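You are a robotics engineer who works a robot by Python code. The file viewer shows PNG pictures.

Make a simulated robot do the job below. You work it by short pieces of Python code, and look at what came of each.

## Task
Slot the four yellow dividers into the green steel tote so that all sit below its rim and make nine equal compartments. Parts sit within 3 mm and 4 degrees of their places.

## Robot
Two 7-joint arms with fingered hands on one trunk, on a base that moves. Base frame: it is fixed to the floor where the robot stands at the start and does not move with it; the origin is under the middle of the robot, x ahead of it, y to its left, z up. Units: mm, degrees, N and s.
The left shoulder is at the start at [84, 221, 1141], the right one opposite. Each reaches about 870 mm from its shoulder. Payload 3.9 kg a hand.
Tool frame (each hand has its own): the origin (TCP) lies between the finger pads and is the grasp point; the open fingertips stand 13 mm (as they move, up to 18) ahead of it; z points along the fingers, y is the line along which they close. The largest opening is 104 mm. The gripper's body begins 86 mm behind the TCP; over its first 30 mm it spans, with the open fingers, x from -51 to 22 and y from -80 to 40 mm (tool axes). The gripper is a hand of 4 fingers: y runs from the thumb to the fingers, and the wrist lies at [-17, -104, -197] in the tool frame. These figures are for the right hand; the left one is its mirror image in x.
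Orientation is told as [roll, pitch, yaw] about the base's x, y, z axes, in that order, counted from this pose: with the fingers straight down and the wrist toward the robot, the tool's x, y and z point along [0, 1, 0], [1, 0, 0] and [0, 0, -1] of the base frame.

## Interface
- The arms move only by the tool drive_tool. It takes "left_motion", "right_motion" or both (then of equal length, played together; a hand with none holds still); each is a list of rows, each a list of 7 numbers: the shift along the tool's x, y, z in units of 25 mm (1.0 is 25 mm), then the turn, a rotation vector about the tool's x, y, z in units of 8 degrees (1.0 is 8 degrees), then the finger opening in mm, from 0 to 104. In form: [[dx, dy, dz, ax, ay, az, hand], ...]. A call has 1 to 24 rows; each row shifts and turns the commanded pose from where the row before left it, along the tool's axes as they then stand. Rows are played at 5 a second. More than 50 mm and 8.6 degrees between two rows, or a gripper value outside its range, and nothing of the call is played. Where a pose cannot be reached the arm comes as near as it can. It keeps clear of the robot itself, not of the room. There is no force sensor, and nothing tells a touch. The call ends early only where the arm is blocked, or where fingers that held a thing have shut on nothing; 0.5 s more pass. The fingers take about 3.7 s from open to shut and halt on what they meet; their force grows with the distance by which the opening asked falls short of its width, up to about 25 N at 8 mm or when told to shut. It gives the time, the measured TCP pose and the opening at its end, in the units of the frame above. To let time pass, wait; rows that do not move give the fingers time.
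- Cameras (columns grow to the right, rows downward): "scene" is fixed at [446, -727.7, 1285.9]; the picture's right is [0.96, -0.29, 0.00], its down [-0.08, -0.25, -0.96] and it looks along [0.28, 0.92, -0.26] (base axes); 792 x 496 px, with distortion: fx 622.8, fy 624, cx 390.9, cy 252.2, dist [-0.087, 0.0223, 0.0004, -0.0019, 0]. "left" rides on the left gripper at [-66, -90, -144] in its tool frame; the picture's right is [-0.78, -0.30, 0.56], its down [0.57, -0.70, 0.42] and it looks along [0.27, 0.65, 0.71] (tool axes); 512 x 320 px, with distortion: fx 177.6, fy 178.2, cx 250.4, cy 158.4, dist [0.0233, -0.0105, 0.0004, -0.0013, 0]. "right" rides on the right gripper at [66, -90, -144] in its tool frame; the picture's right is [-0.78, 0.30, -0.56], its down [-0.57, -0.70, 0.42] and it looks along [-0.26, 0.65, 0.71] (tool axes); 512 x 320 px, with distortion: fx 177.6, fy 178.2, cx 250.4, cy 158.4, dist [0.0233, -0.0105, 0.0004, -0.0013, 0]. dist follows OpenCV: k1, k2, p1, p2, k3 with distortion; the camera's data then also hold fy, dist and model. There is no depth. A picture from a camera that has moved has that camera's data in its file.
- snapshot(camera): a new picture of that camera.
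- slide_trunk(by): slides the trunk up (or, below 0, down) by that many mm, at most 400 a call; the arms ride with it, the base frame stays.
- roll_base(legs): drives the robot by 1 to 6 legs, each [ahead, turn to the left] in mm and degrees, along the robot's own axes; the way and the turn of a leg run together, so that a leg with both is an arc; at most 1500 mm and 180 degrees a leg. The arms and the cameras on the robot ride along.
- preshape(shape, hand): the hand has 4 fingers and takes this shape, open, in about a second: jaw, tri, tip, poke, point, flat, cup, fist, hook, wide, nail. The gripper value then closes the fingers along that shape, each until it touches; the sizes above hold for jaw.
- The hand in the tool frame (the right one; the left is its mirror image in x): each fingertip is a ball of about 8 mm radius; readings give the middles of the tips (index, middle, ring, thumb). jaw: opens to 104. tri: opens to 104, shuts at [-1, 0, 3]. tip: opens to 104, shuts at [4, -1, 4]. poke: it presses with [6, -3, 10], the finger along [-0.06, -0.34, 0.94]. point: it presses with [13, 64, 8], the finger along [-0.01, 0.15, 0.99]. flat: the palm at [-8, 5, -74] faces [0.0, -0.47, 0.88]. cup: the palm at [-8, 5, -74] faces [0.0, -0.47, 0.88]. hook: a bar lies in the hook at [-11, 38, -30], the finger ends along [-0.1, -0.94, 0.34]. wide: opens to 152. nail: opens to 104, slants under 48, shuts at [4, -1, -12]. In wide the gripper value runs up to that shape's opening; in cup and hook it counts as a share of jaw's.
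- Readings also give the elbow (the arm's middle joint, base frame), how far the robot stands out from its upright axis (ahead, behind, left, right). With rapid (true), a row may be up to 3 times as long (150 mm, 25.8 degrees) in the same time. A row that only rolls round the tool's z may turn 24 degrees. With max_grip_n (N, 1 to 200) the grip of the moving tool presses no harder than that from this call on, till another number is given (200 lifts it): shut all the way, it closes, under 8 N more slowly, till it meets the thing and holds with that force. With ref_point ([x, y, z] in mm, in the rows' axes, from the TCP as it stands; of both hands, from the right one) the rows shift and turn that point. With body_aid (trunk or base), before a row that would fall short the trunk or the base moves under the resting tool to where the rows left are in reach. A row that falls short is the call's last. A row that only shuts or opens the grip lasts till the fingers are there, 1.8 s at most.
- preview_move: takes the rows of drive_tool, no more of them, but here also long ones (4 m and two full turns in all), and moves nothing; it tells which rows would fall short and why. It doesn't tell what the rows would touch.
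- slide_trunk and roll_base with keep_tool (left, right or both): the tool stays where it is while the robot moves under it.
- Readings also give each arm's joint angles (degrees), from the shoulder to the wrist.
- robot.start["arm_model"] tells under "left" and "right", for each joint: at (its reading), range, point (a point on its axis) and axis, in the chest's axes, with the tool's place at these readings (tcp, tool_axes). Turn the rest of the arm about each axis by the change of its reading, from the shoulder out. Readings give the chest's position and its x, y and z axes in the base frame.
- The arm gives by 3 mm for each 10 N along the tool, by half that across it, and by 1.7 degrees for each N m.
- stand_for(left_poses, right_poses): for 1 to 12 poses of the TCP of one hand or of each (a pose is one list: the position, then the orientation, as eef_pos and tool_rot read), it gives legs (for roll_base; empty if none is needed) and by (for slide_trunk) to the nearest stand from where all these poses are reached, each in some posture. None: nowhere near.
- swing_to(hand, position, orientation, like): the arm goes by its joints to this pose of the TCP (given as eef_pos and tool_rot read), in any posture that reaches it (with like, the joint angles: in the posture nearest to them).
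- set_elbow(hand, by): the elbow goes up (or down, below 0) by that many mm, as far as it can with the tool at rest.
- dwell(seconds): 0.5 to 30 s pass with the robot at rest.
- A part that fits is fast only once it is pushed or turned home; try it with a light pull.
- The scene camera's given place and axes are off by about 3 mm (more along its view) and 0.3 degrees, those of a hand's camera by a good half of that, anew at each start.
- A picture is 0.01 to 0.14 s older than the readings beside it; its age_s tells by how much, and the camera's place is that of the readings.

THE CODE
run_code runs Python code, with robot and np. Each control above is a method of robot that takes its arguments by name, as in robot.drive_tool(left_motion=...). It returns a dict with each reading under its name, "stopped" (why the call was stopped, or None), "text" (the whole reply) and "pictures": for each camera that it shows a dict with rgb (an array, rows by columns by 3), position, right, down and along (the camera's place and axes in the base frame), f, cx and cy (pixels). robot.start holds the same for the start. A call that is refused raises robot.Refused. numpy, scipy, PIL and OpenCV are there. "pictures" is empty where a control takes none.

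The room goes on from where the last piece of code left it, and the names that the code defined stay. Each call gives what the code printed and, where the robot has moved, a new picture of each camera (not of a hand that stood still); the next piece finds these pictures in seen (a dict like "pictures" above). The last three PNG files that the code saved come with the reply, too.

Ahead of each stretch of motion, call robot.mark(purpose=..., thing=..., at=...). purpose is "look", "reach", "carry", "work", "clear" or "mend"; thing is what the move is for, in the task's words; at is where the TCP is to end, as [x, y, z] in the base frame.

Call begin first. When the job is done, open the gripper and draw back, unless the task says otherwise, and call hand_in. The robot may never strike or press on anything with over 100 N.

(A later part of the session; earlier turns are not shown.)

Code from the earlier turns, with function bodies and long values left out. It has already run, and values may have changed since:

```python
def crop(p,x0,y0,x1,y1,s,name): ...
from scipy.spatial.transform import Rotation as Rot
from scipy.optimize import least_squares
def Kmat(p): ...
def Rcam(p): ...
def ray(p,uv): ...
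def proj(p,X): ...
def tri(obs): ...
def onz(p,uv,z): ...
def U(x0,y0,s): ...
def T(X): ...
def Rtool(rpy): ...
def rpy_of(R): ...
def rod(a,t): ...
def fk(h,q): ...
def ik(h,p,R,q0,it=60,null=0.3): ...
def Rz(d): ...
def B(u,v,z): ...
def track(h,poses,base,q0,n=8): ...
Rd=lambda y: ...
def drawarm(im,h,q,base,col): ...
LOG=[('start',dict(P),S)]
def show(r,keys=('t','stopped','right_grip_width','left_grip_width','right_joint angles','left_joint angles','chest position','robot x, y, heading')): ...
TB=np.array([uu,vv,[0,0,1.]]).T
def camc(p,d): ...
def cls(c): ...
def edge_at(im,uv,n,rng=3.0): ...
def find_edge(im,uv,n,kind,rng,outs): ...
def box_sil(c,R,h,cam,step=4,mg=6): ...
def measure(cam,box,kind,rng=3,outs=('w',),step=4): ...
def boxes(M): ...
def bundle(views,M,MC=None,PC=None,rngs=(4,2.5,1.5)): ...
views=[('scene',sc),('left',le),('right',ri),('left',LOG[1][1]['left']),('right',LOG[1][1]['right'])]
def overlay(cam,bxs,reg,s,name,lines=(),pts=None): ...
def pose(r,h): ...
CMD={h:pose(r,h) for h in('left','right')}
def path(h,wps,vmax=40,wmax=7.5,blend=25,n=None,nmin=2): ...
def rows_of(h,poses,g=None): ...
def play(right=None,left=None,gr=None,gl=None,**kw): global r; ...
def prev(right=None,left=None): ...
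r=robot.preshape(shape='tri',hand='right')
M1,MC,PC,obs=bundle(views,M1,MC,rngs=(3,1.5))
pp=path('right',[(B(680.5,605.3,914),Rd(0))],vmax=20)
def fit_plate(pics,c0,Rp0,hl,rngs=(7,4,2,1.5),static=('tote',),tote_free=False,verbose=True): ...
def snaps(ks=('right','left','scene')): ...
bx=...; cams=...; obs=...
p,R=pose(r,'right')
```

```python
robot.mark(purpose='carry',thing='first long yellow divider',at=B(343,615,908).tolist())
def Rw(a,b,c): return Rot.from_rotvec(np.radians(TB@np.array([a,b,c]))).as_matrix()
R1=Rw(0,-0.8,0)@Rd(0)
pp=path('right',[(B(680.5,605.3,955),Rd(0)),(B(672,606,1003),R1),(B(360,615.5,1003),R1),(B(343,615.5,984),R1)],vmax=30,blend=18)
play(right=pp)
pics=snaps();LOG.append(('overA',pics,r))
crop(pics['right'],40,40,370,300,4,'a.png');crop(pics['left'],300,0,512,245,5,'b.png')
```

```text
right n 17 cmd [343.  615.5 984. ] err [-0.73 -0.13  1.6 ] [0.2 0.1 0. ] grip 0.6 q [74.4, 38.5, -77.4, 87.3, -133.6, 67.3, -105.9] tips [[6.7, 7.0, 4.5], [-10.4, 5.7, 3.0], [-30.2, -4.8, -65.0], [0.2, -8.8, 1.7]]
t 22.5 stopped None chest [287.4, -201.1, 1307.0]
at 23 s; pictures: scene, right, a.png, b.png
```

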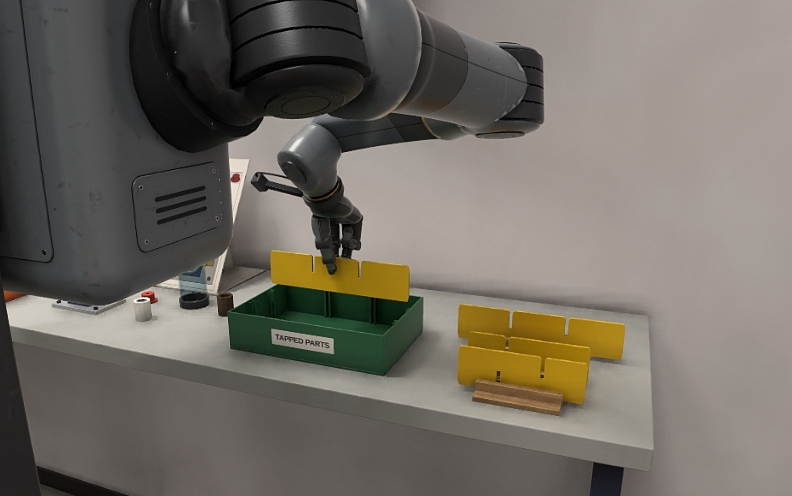

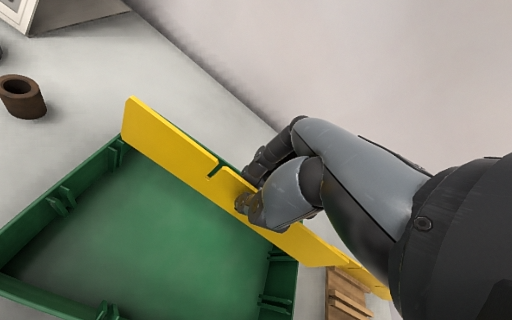

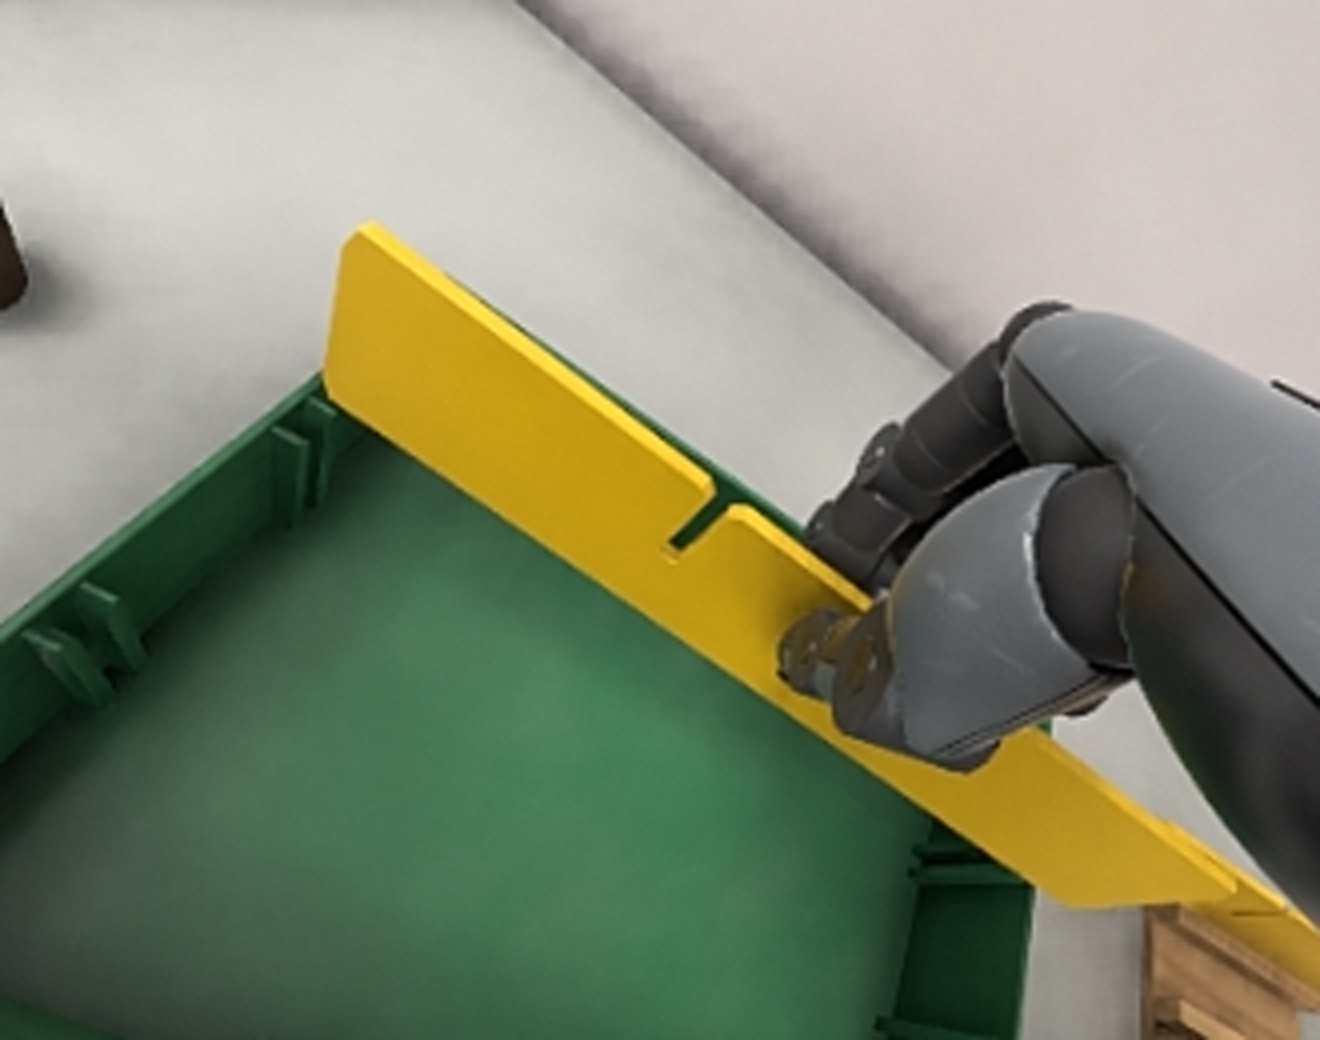

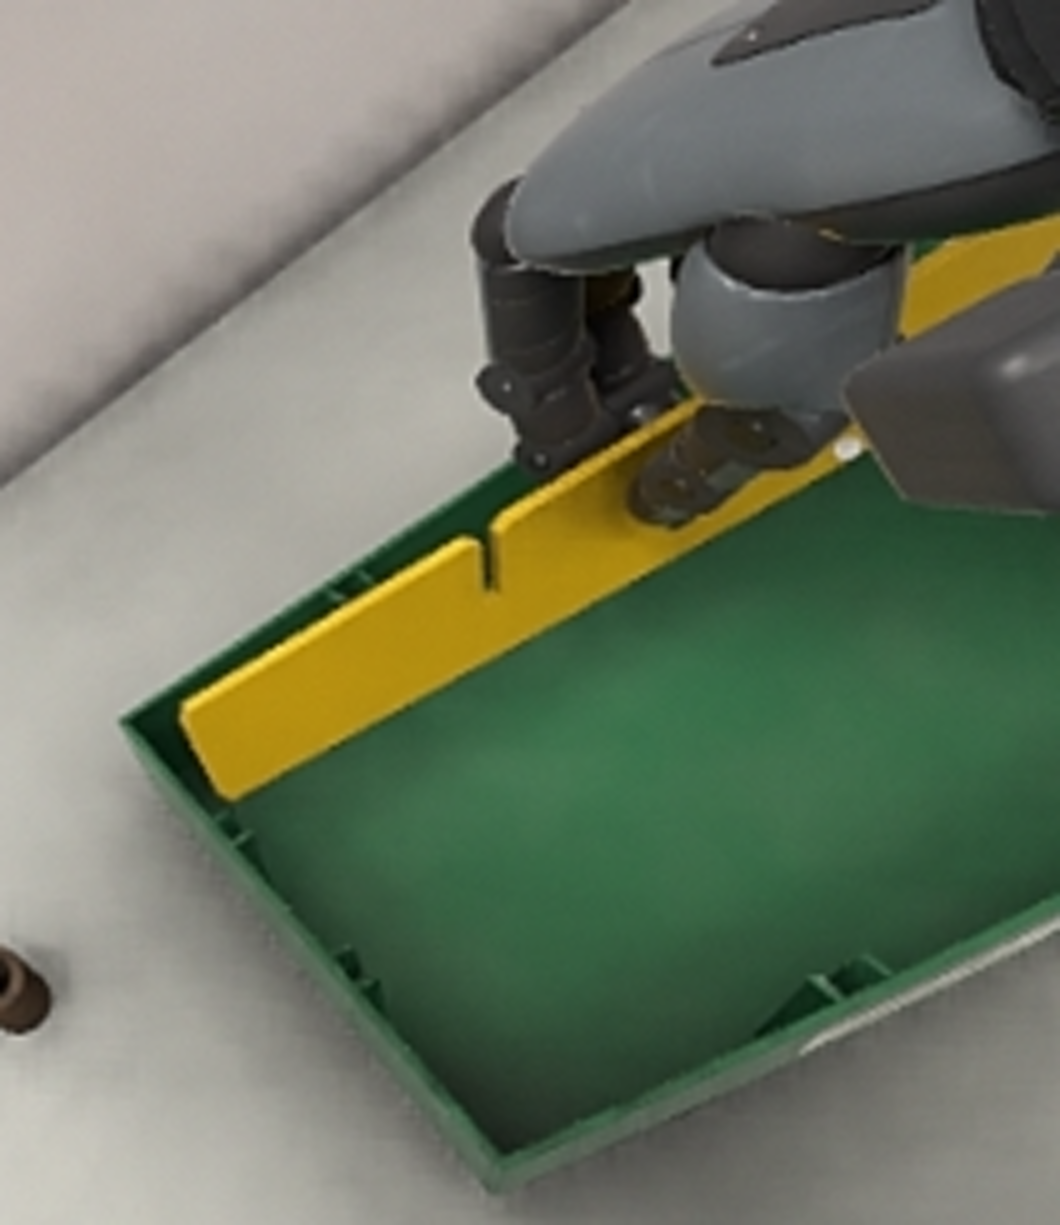

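```python
import inspect
def bundle(views,M,MC=None,rngs=(4,2.5,1.5)):
    keys=list(M);PC=[np.zeros(6) for v in views]
    def unpack(x):
        m=dict(zip(keys,x));y=x[len(keys):].reshape(-1,6);return m,dict(zip(('scene','left','right'),y[:3])),y[3:]
    x=np.r_[[M[k] for k in keys],MC['scene'],MC['left'],MC['right'],np.concatenate(PC)].astype(float)
    for rng in rngs:
        m,mc,pc=unpack(x);bx=boxes(m);obs=[]
        for i,v in enumerate(views):
            nm,p=v[:2];cam=camc(p,mc[nm]+pc[i])
            for n in (v[2] if len(v)>2 else bx):
                e=measure(cam,bx[n],'g' if n=='tote' else 'y',rng)
                if len(e): obs.append((i,n,e))
        def f(x):
            m,mc,pc=unpack(x);bx=boxes(m);cams=[camc(v[1],mc[v[0]]+pc[i]) for i,v in enumerate(views)];r=[]
            for i,n,e in obs:
                c,R,h=bx[n];uv=proj(cams[i],c+(e[:,:3]*h)@R.T)
                d=(((uv-e[:,3:5])*e[:,5:7]).sum(1)+(m['bg'] if n=='tote' else m['by']))/0.25
                r.append(np.sign(d)*np.sqrt(np.log1p(d*d))*0.6)
            r+= [mc['scene']/[3,3,6,.3,.3,.3],mc['left']/[1.7,1.7,2.5,.17,.17,.17],mc['right']/[1.7,1.7,2.5,.17,.17,.17]]
            for i,v in enumerate(views): r.append(pc[i]/np.array([1,1,1,.09,.09,.09])*(100 if v[0]=='scene' else 1))
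            r.append([(m['th']-4)/.3,m['bg']/.3,m['by']/.3]+[m[n+'t']/2 for n in ['L1','L2','S1','S2']])
            return np.concatenate(r)
        s=least_squares(f,x);x=s.x
    sd=np.sqrt(np.diag(np.linalg.pinv(s.jac.T@s.jac)))
    m,mc,pc=unpack(x);print({k:(round(float(m[k]),2),round(float(sd[i]),2)) for i,k in enumerate(keys)});print(mc);print(pc)
    return m,mc,pc,obs
views+= [('right',LOG[-2][1]['right'],('tote','L1','S1','S2')),('right',pics['right'],('tote',)),('left',pics['left'],('tote',))]
M1,MC,PC,obs=bundle(views,M1,MC,rngs=(3,1.5))
bx,cams,obs=fit_plate(pics,B(344,615,969.5),TB,M1['lL'])
def TT(u,v,z): return B(M1['tu'],M1['tv'],M1['tz'])+TB@Rz(M1['ty'])@np.array([u,v,z])
def guides(pu=45,pv=30,w=5,dz=-2,iu=135,iv=90,dep=9):
    L=[]
    for s1 in(-1,1):
        for s2 in(-1,1):
            for s3 in(-1,1):
                L.append((TT(s1*iu,s2*pv+s3*w,dz),TT(s1*(iu-dep),s2*pv+s3*w,dz)))
                L.append((TT(s2*pu+s3*w,s1*iv,dz),TT(s2*pu+s3*w,s1*(iv-dep),dz)))
    return L
def ov(nm,reg,s,name,lines=()): overlay(cams[nm],bx.values(),reg,s,name,lines=lines,pts=np.vstack([e[:,3:5] for k,n,e in obs if k==nm]))
ov('right',(0,80,370,320),4,'a.png',guides());ov('left',(300,0,512,245),5,'b.png',guides());ov('scene',(215,235,435,390),6,'c.png',guides())
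```

```text
{'tu': (343.66, 0.92), 'tv': (585.65, 1.01), 'ty': (0.08, 0.1), 'tL': (274.4, 0.71), 'tW': (184.74, 0.54), 'tz': (926.71, 1.58), 'z0': (860.61, 1.63), 'lL': (265.75, 0.7), 'sL': (176.22, 0.51), 'H': (58.04, 0.32), 'pz': (927.52, 1.57), 'th': (4.06, 0.17), 'bg': (-0.53, 0.13), 'by': (-0.12, 0.05), 'L1u': (681.37, 1.34), 'L1v': (660.77, 1.26), 'L1y': (0.03, 0.11), 'L1t': (-0.9, 0.26), 'L2u': (681.29, 1.31), 'L2v': (606.19, 1.21), 'L2y': (0.03, 0.1), 'L2t': (-0.52, 0.22), 'S1u': (681.48, 1.28), 'S1v': (551.46, 1.16), 'S1y': (-0.01, 0.1), 'S1t': (-0.19, 0.19), 'S2u': (681.58, 1.26), 'S2v': (496.84, 1.14), 'S2y': (0.22, 0.14), 'S2t': (-0.32, 0.22)}
{'scene': array([ 0.29,  0.36,  6.34, -0.05, -0.17,  0.06]), 'left': array([ 1.42,  1.59, -1.87,  0.02,  0.18, -0.17]), 'right': array([ 0.77, -0.7 , -0.94, -0.22,  0.07,  0.01])}
[[ 0.    0.    0.   -0.   -0.    0.  ]
 [ 0.14  0.98 -0.17 -0.01  0.02 -0.03]
 [ 0.42 -0.47  0.04 -0.03  0.09  0.06]
 [ 0.32 -0.26 -0.11  0.01  0.02 -0.02]
 [ 1.57  0.65 -2.08 -0.06  0.01  0.06]
 [-0.7  -0.85  0.28  0.01 -0.05 -0.01]
 [-2.23 -0.18  1.06  0.02 -0.07 -0.08]
 [ 1.2   0.62  0.55 -0.01  0.04 -0.02]
 [ 0.03 -0.17 -0.03  0.01  0.01  0.01]]
n {'right': 147, 'left': 109, 'scene': 173} rms 0.33 tote [0. 0. 0.] bias 0.16 cam [ 1.    0.79  0.61  0.01  0.06  0.   -0.35 -0.36 -0.51 -0.03  0.03 -0.01 -0.    0.    0.   -0.   -0.   -0.  ]
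centre [346.76 613.17 969.77] rot(uvz) [-3.77 -0.78 -3.41] sd [0.14 0.18 0.14 0.22 0.06 0.08]
 end -1 -z [214.47 619.1  938.74] +z [213.79 622.94 996.65]
 end 1 -z [479.72 603.41 942.89] +z [ 479.04  607.24 1000.8 ]
at 23 s; pictures: a.png, b.png, c.png
```

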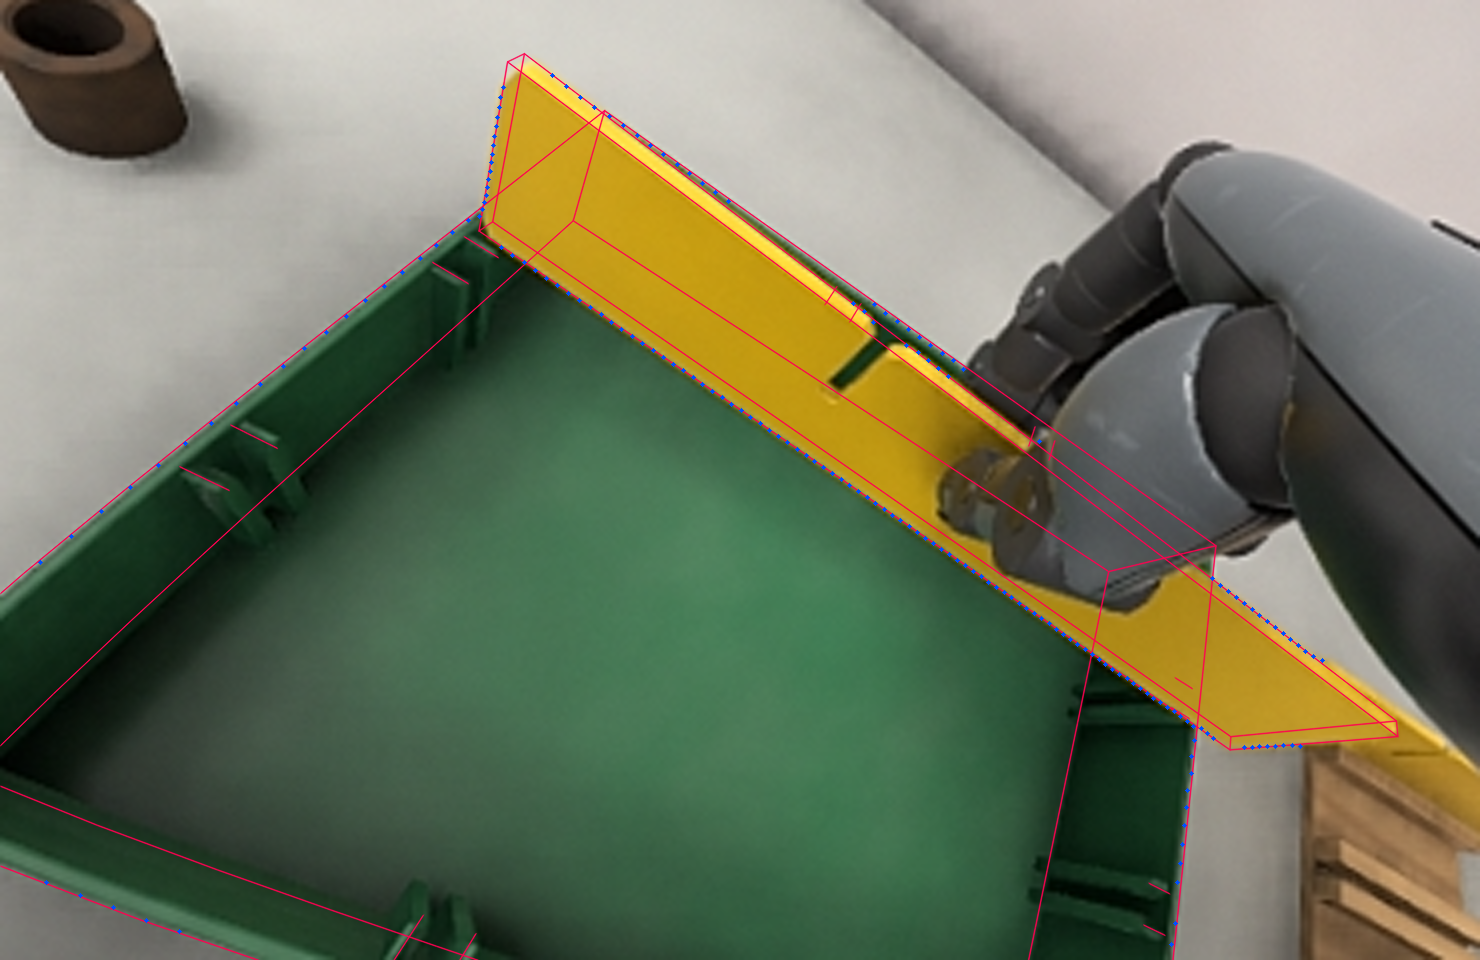

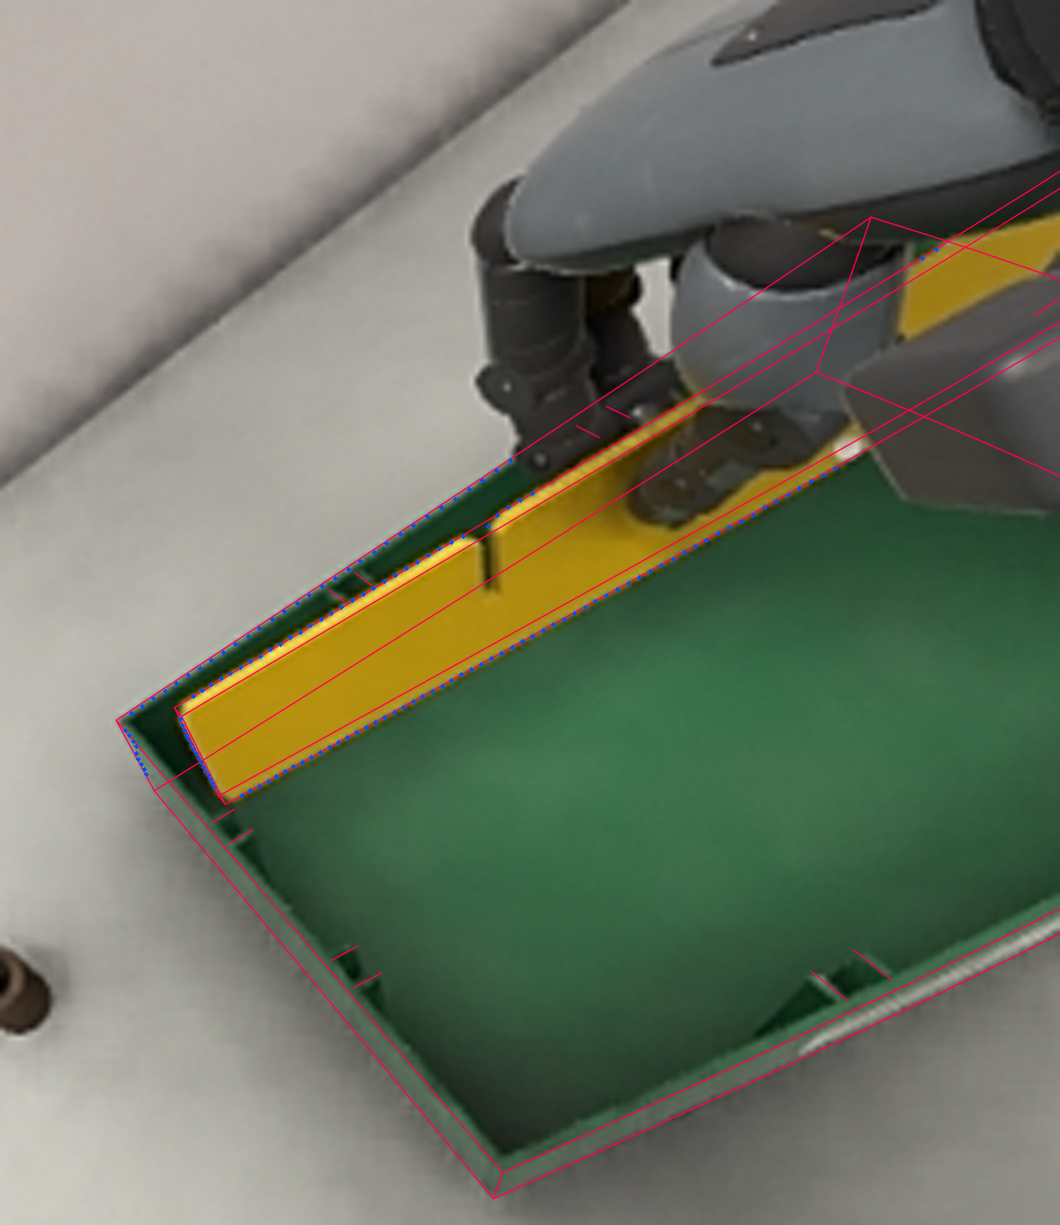

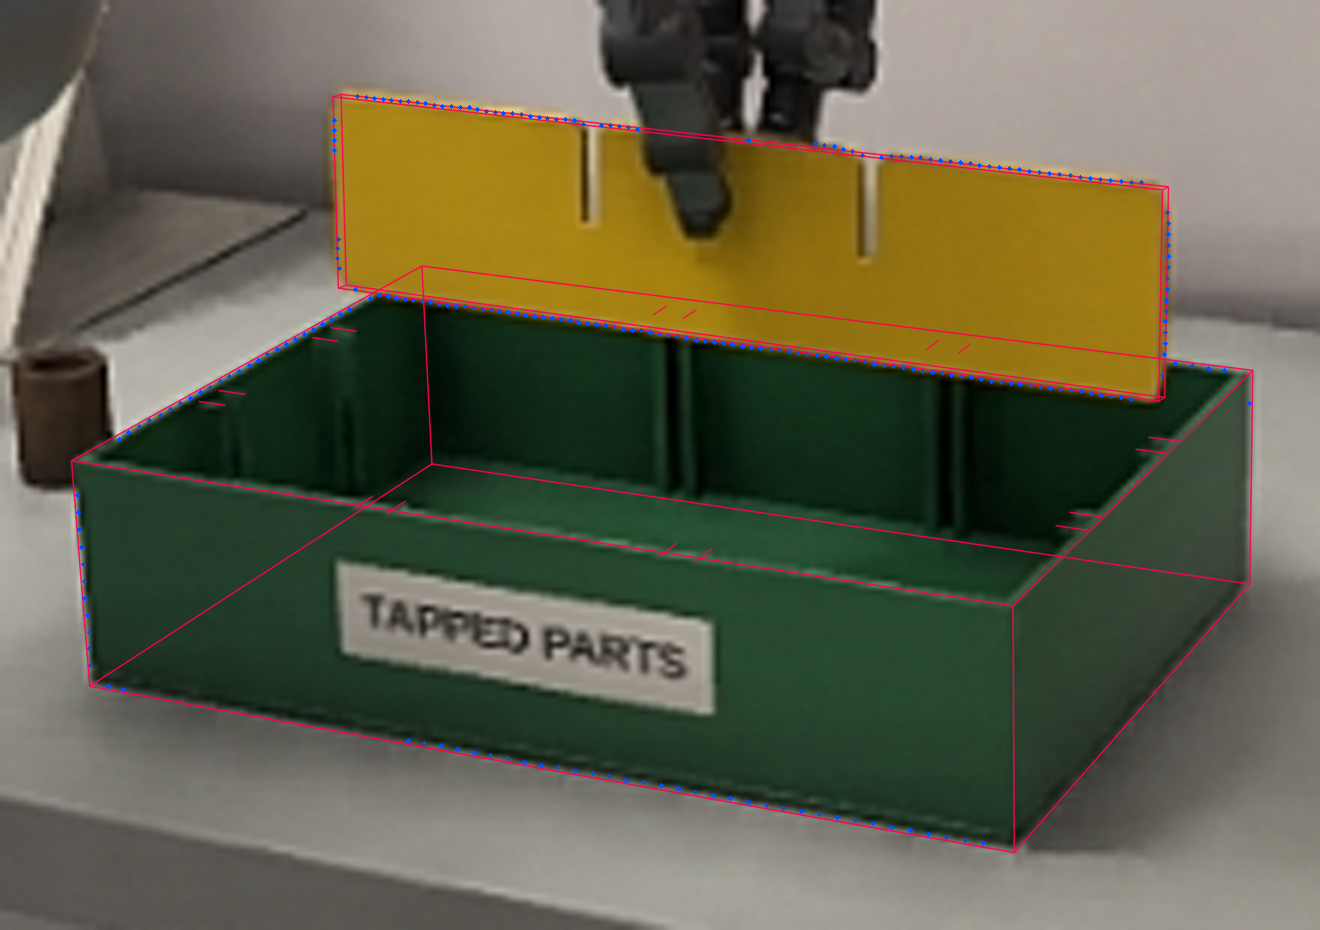

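```python
def goal(h,box,c1,Rp1):
    c,Rp,_=box;D=Rp1@Rp.T;p,R=CMD[h];return c1+D@(p-c),D@R
def inhand(h,box):
    c,Rp,_=box;p,R=CMD[h];return R.T@(c-p),R.T@Rp
IH_L=inhand('right',bx['P']);print(IH_L)
RT=TB@Rz(M1['ty']);H=M1['H']
cg=TT(0,30,H/2+2.5)
g=goal('right',bx['P'],cg,RT)
play(right=path('right',[g],n=3))
pics=snaps();LOG.append(('mouthA',pics,r))
bx,cams,obs=fit_plate(pics,cg,RT,M1['lL'],rngs=(3,2,1.5));print('goal',T(cg))
crop(pics['right'],40,40,370,320,4,'a.png');crop(pics['left'],300,0,512,245,5,'b.png');crop(pics['scene'],215,235,435,390,6,'c.png')
```

```text
(array([-3.56, -2.33, 14.28]), array([[-1.  , -0.06, -0.  ],
       [-0.06,  1.  ,  0.07],
       [-0.  ,  0.07, -1.  ]]))
right n 3 cmd [339.95 616.81 972.63] err [-1.35 -0.5  -0.13] [ 0.11  0.03 -0.27] grip 0.7 q [73.2, 39.2, -78.8, 89.6, -138.8, 63.6, -104.1] tips [[6.7, 7.0, 4.5], [-10.4, 5.7, 3.0], [-30.2, -4.8, -65.0], [0.2, -8.8, 1.7]]
t 23.5 stopped None chest [287.5, -201.4, 1307.0]
n {'right': 164, 'left': 115, 'scene': 174} rms 0.29 tote [0. 0. 0.] bias 0.08 cam [ 0.22  0.36  0.84  0.09  0.05  0.04 -0.28 -0.62 -0.55 -0.03  0.05  0.03 -0.    0.   -0.    0.   -0.   -0.  ]
centre [343.4  614.42 958.27] rot(uvz) [-1.73 -0.34 -1.17] sd [0.13 0.18 0.14 0.22 0.06 0.07]
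 end -1 -z [210.71 616.06 928.44] +z [210.39 617.81 986.45]
 end 1 -z [476.41 611.03 930.08] +z [476.08 612.78 988.09]
goal [343.62 615.65 958.23]
at 24 s; pictures: scene, right, a.png, b.png, c.png
```

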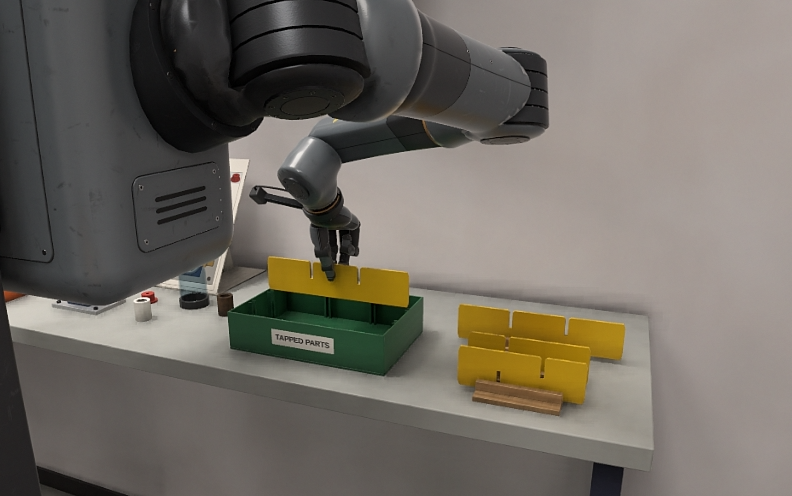

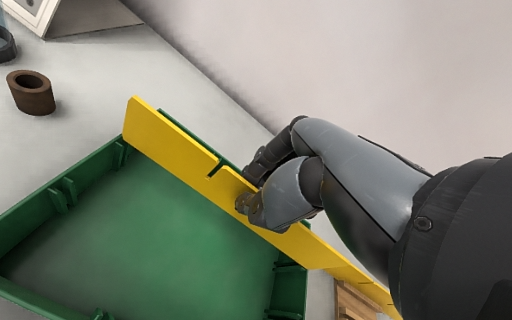

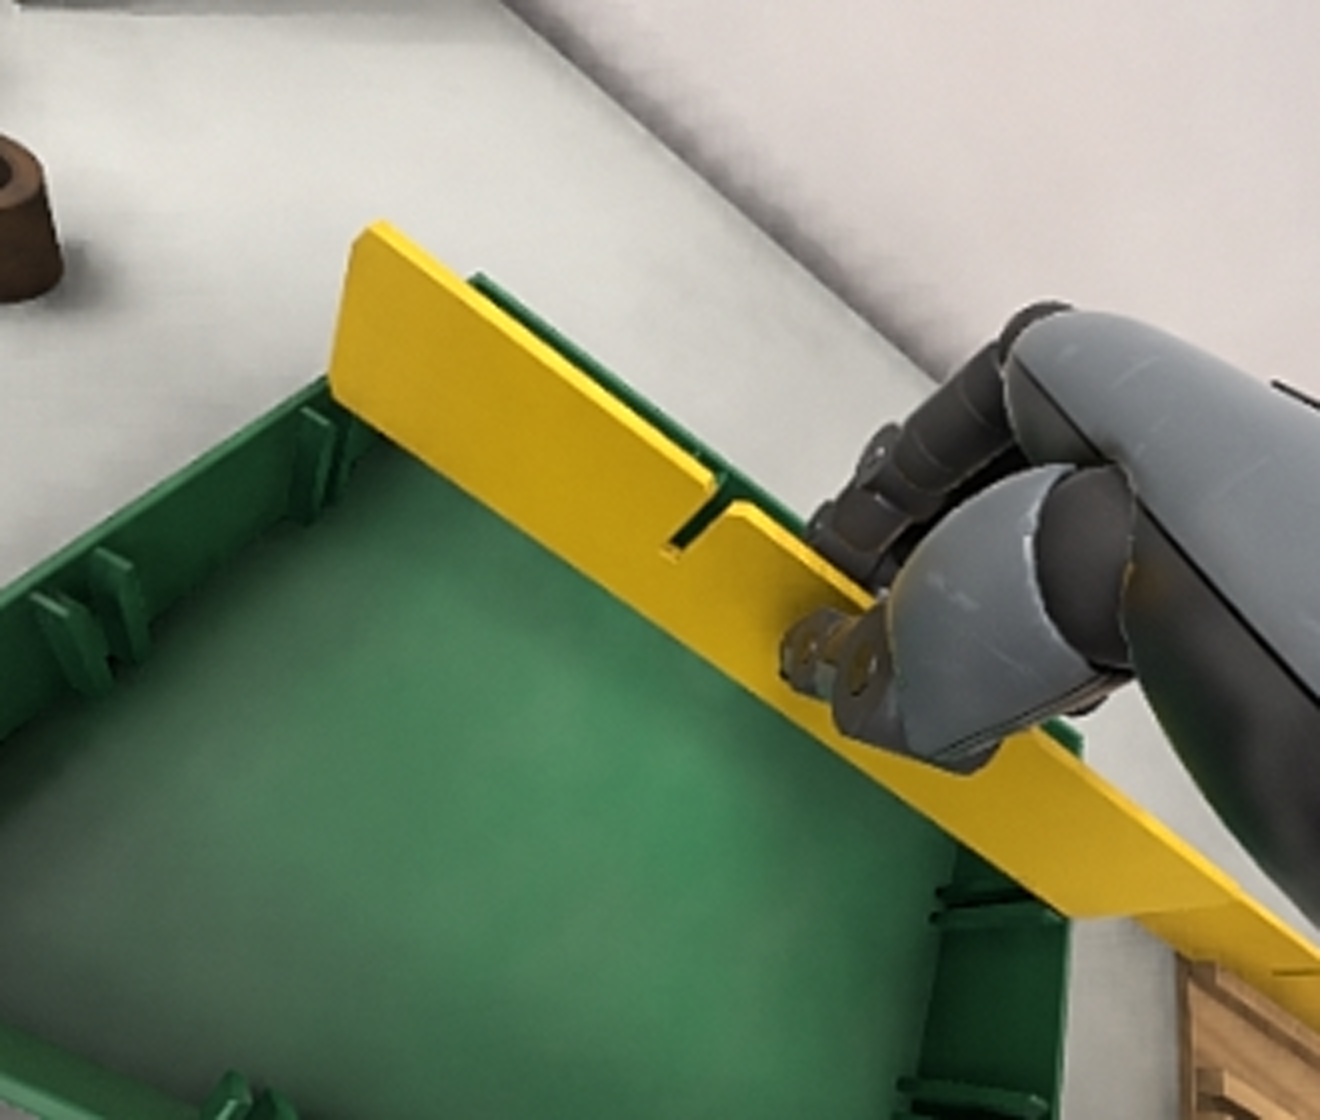

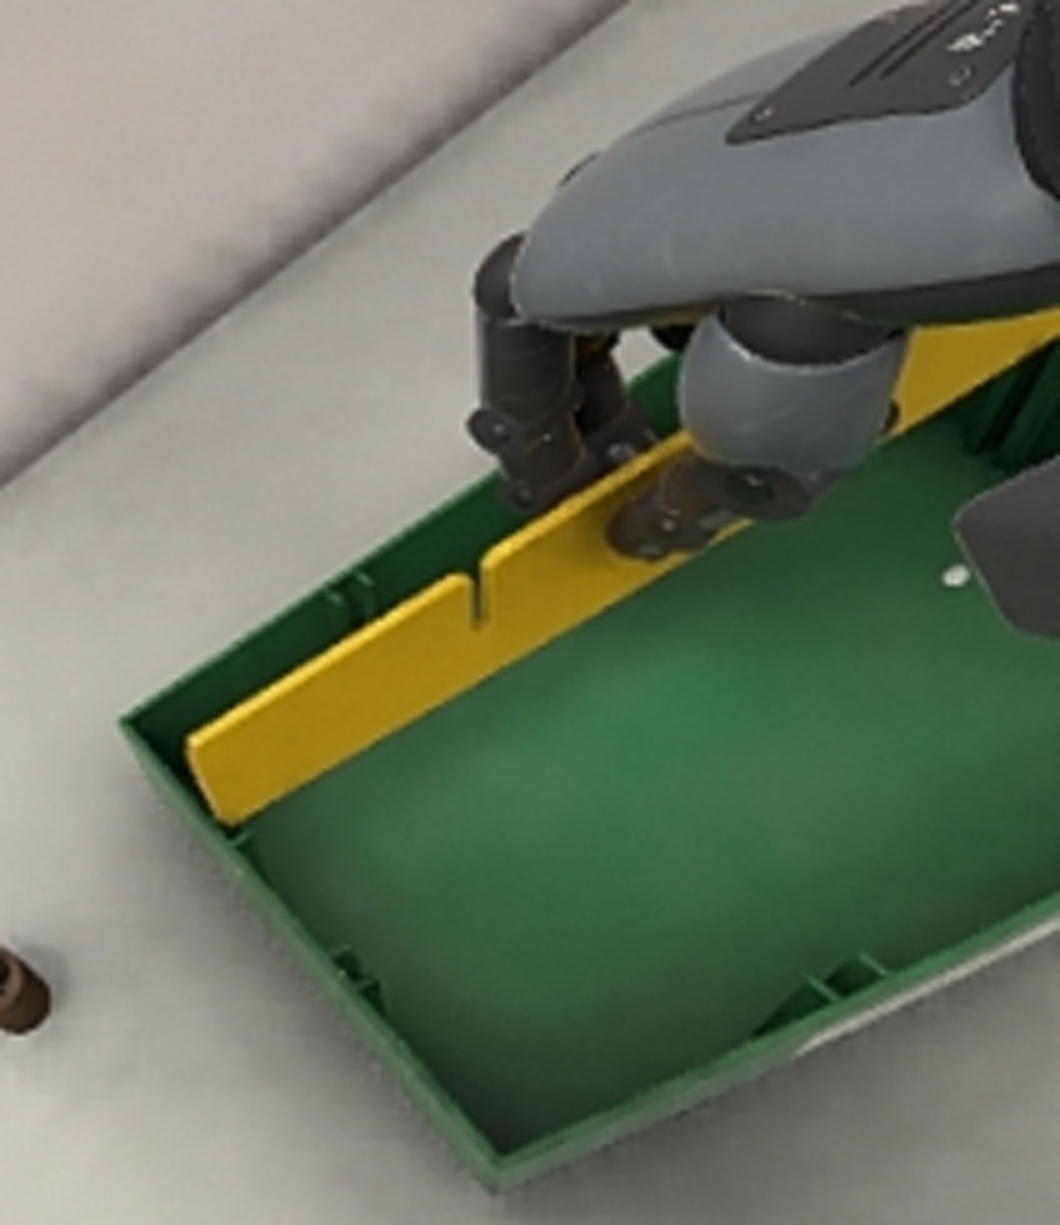

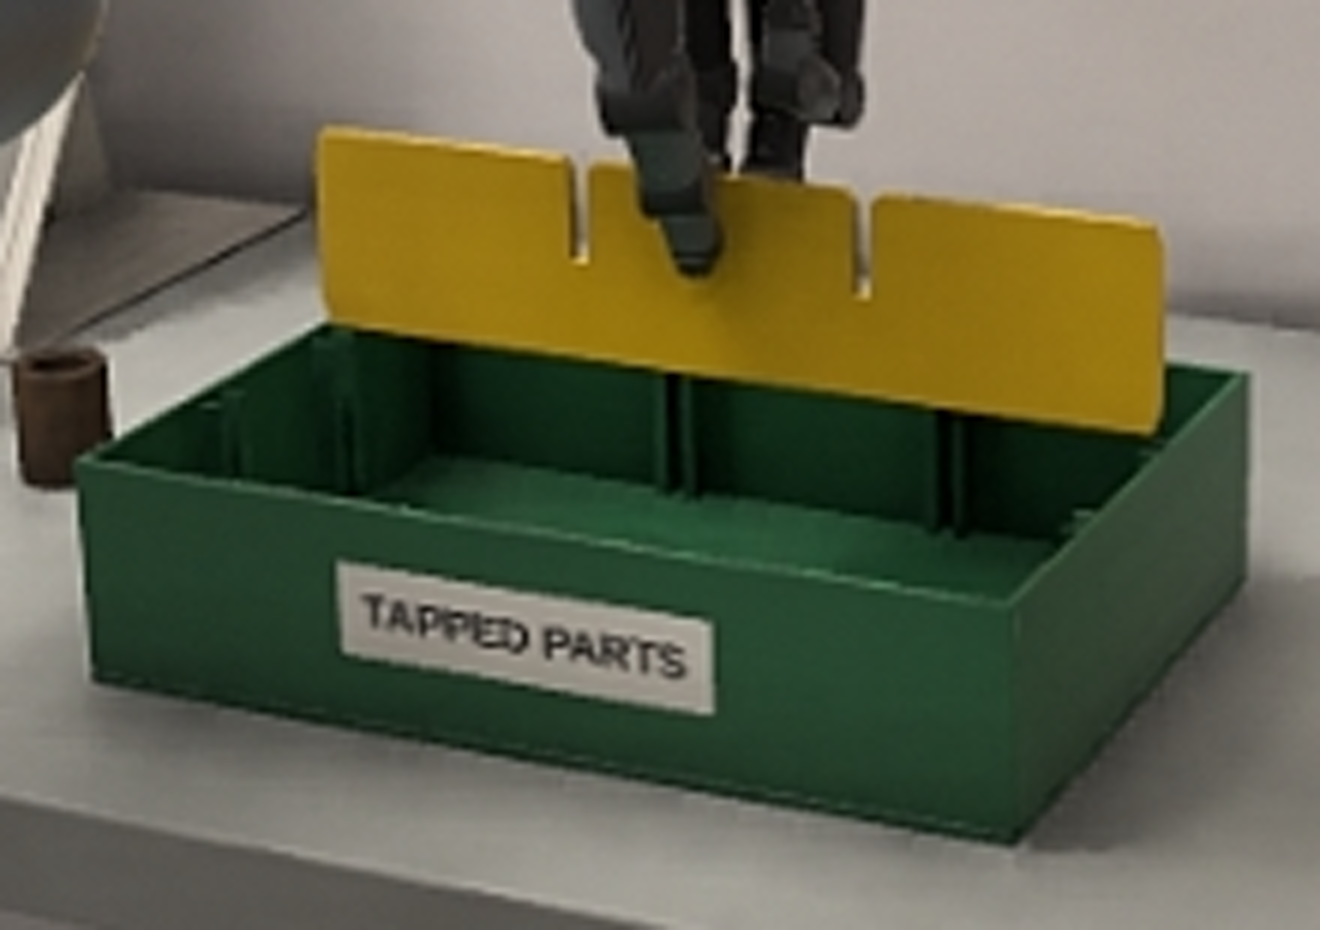

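```python
print(inhand('right',bx['P']))
s_=robot.snapshot(camera='right');print(s_['text'])
pics=snaps()
bx,cams,obs=fit_plate(pics,cg,RT,M1['lL'],rngs=(3,2,1.5));print('goal',T(cg))
ov('right',(0,80,370,320),4,'a.png',guides());ov('left',(300,0,512,245),5,'b.png',guides())
```

```text
(array([-3.26, -3.53, 14.16]), array([[-1.  , -0.08,  0.  ],
       [-0.08,  0.99,  0.1 ],
       [-0.01,  0.1 , -1.  ]]))
taken
n {'right': 164, 'left': 113, 'scene': 174} rms 0.29 tote [0. 0. 0.] bias 0.09 cam [ 0.18  0.35  0.85  0.09  0.06  0.03 -0.32 -0.61 -0.53 -0.03  0.05  0.03 -0.   -0.   -0.    0.   -0.    0.  ]
centre [343.37 614.44 958.28] rot(uvz) [-1.72 -0.33 -1.16] sd [0.14 0.18 0.14 0.22 0.06 0.07]
 end -1 -z [210.68 616.07 928.46] +z [210.36 617.82 986.48]
 end 1 -z [476.37 611.07 930.08] +z [476.05 612.81 988.09]
goal [343.62 615.65 958.23]
at 24 s; pictures: a.png, b.png
```

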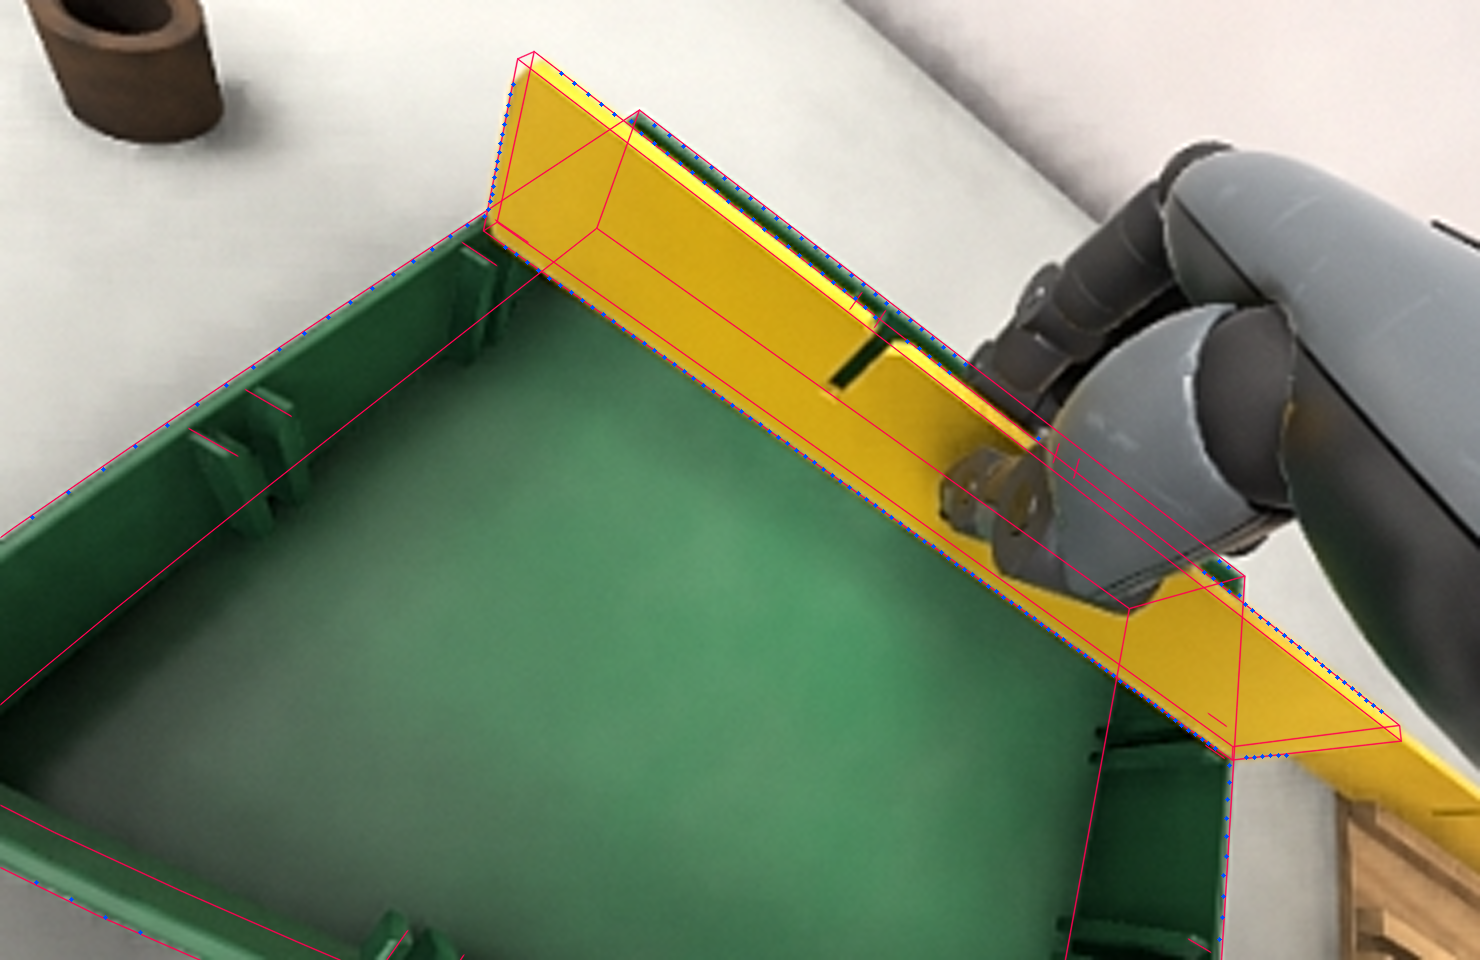

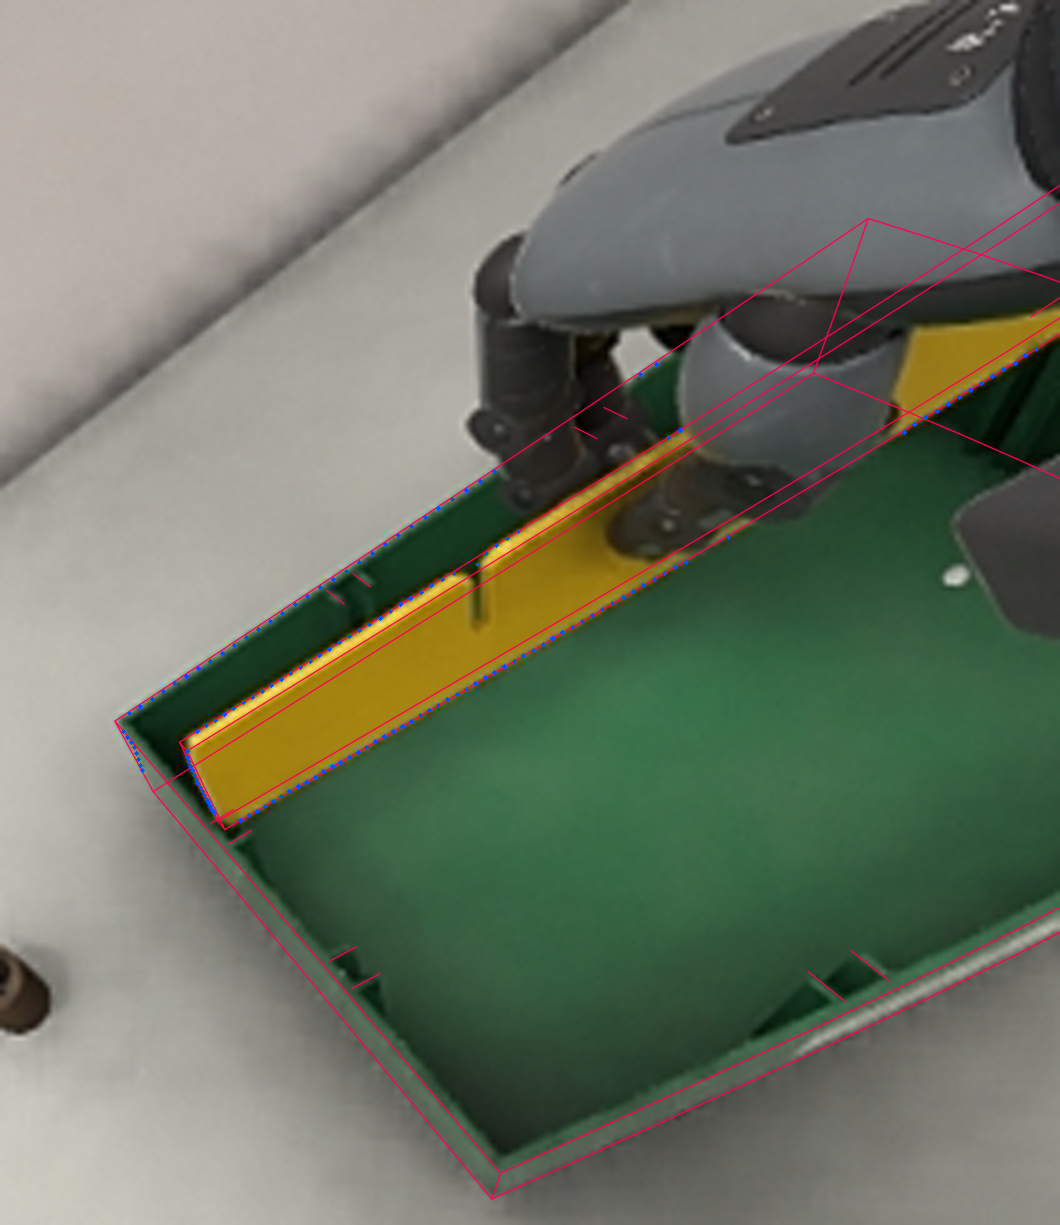

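```python
Ra=Rw(0.3,0.05,0.25)@RT
gs=[goal('right',bx['P'],TT(0,30.1,H/2+z),Ra) for z in (1.5,-1.5,-5.5,-10)]
play(right=gs)
cg=TT(0,30,H/2-10)
pics=snaps();LOG.append(('inA',pics,r))
bx,cams,obs=fit_plate(pics,cg,RT,M1['lL'],rngs=(4,2,1.5));print('goal',T(cg));print(inhand('right',bx['P']))
def std():
    crop(pics['right'],40,40,370,320,4,'a.png');crop(pics['left'],300,0,512,245,5,'b.png');crop(pics['scene'],215,235,435,390,6,'c.png')
std()
```

```text
right n 4 cmd [340.26 617.52 960.18] err [-0.7   1.45  0.42] [ 0.06  0.1  -0.26] grip 1.0 q [72.1, 39.2, -80.0, 90.1, -142.5, 61.3, -102.6] tips [[6.7, 7.0, 4.5], [-10.4, 5.7, 3.0], [-30.2, -4.8, -65.0], [0.6, -7.5, 0.7]]
t 24.6 stopped None chest [287.5, -201.2, 1307.0]
n {'right': 163, 'left': 108, 'scene': 175} rms 0.29 tote [0. 0. 0.] bias 0.01 cam [ 0.59  0.41 -0.57  0.02  0.07  0.   -0.4  -0.4  -0.29 -0.02  0.04  0.01 -0.   -0.   -0.    0.   -0.    0.  ]
centre [343.3  616.13 945.46] rot(uvz) [-1.24 -0.24 -0.2 ] sd [0.14 0.19 0.15 0.23 0.06 0.08]
 end -1 -z [210.55 615.78 915.87] +z [210.3  617.03 973.9 ]
 end 1 -z [476.29 615.23 917.01] +z [476.05 616.49 975.04]
goal [343.62 615.65 945.73]
(array([-2.94, -3.13, 14.47]), array([[-1.  , -0.09,  0.  ],
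       [-0.09,  0.99,  0.12],
       [-0.01,  0.12, -0.99]]))
at 25 s; pictures: scene, right, a.png, b.png, c.png
```

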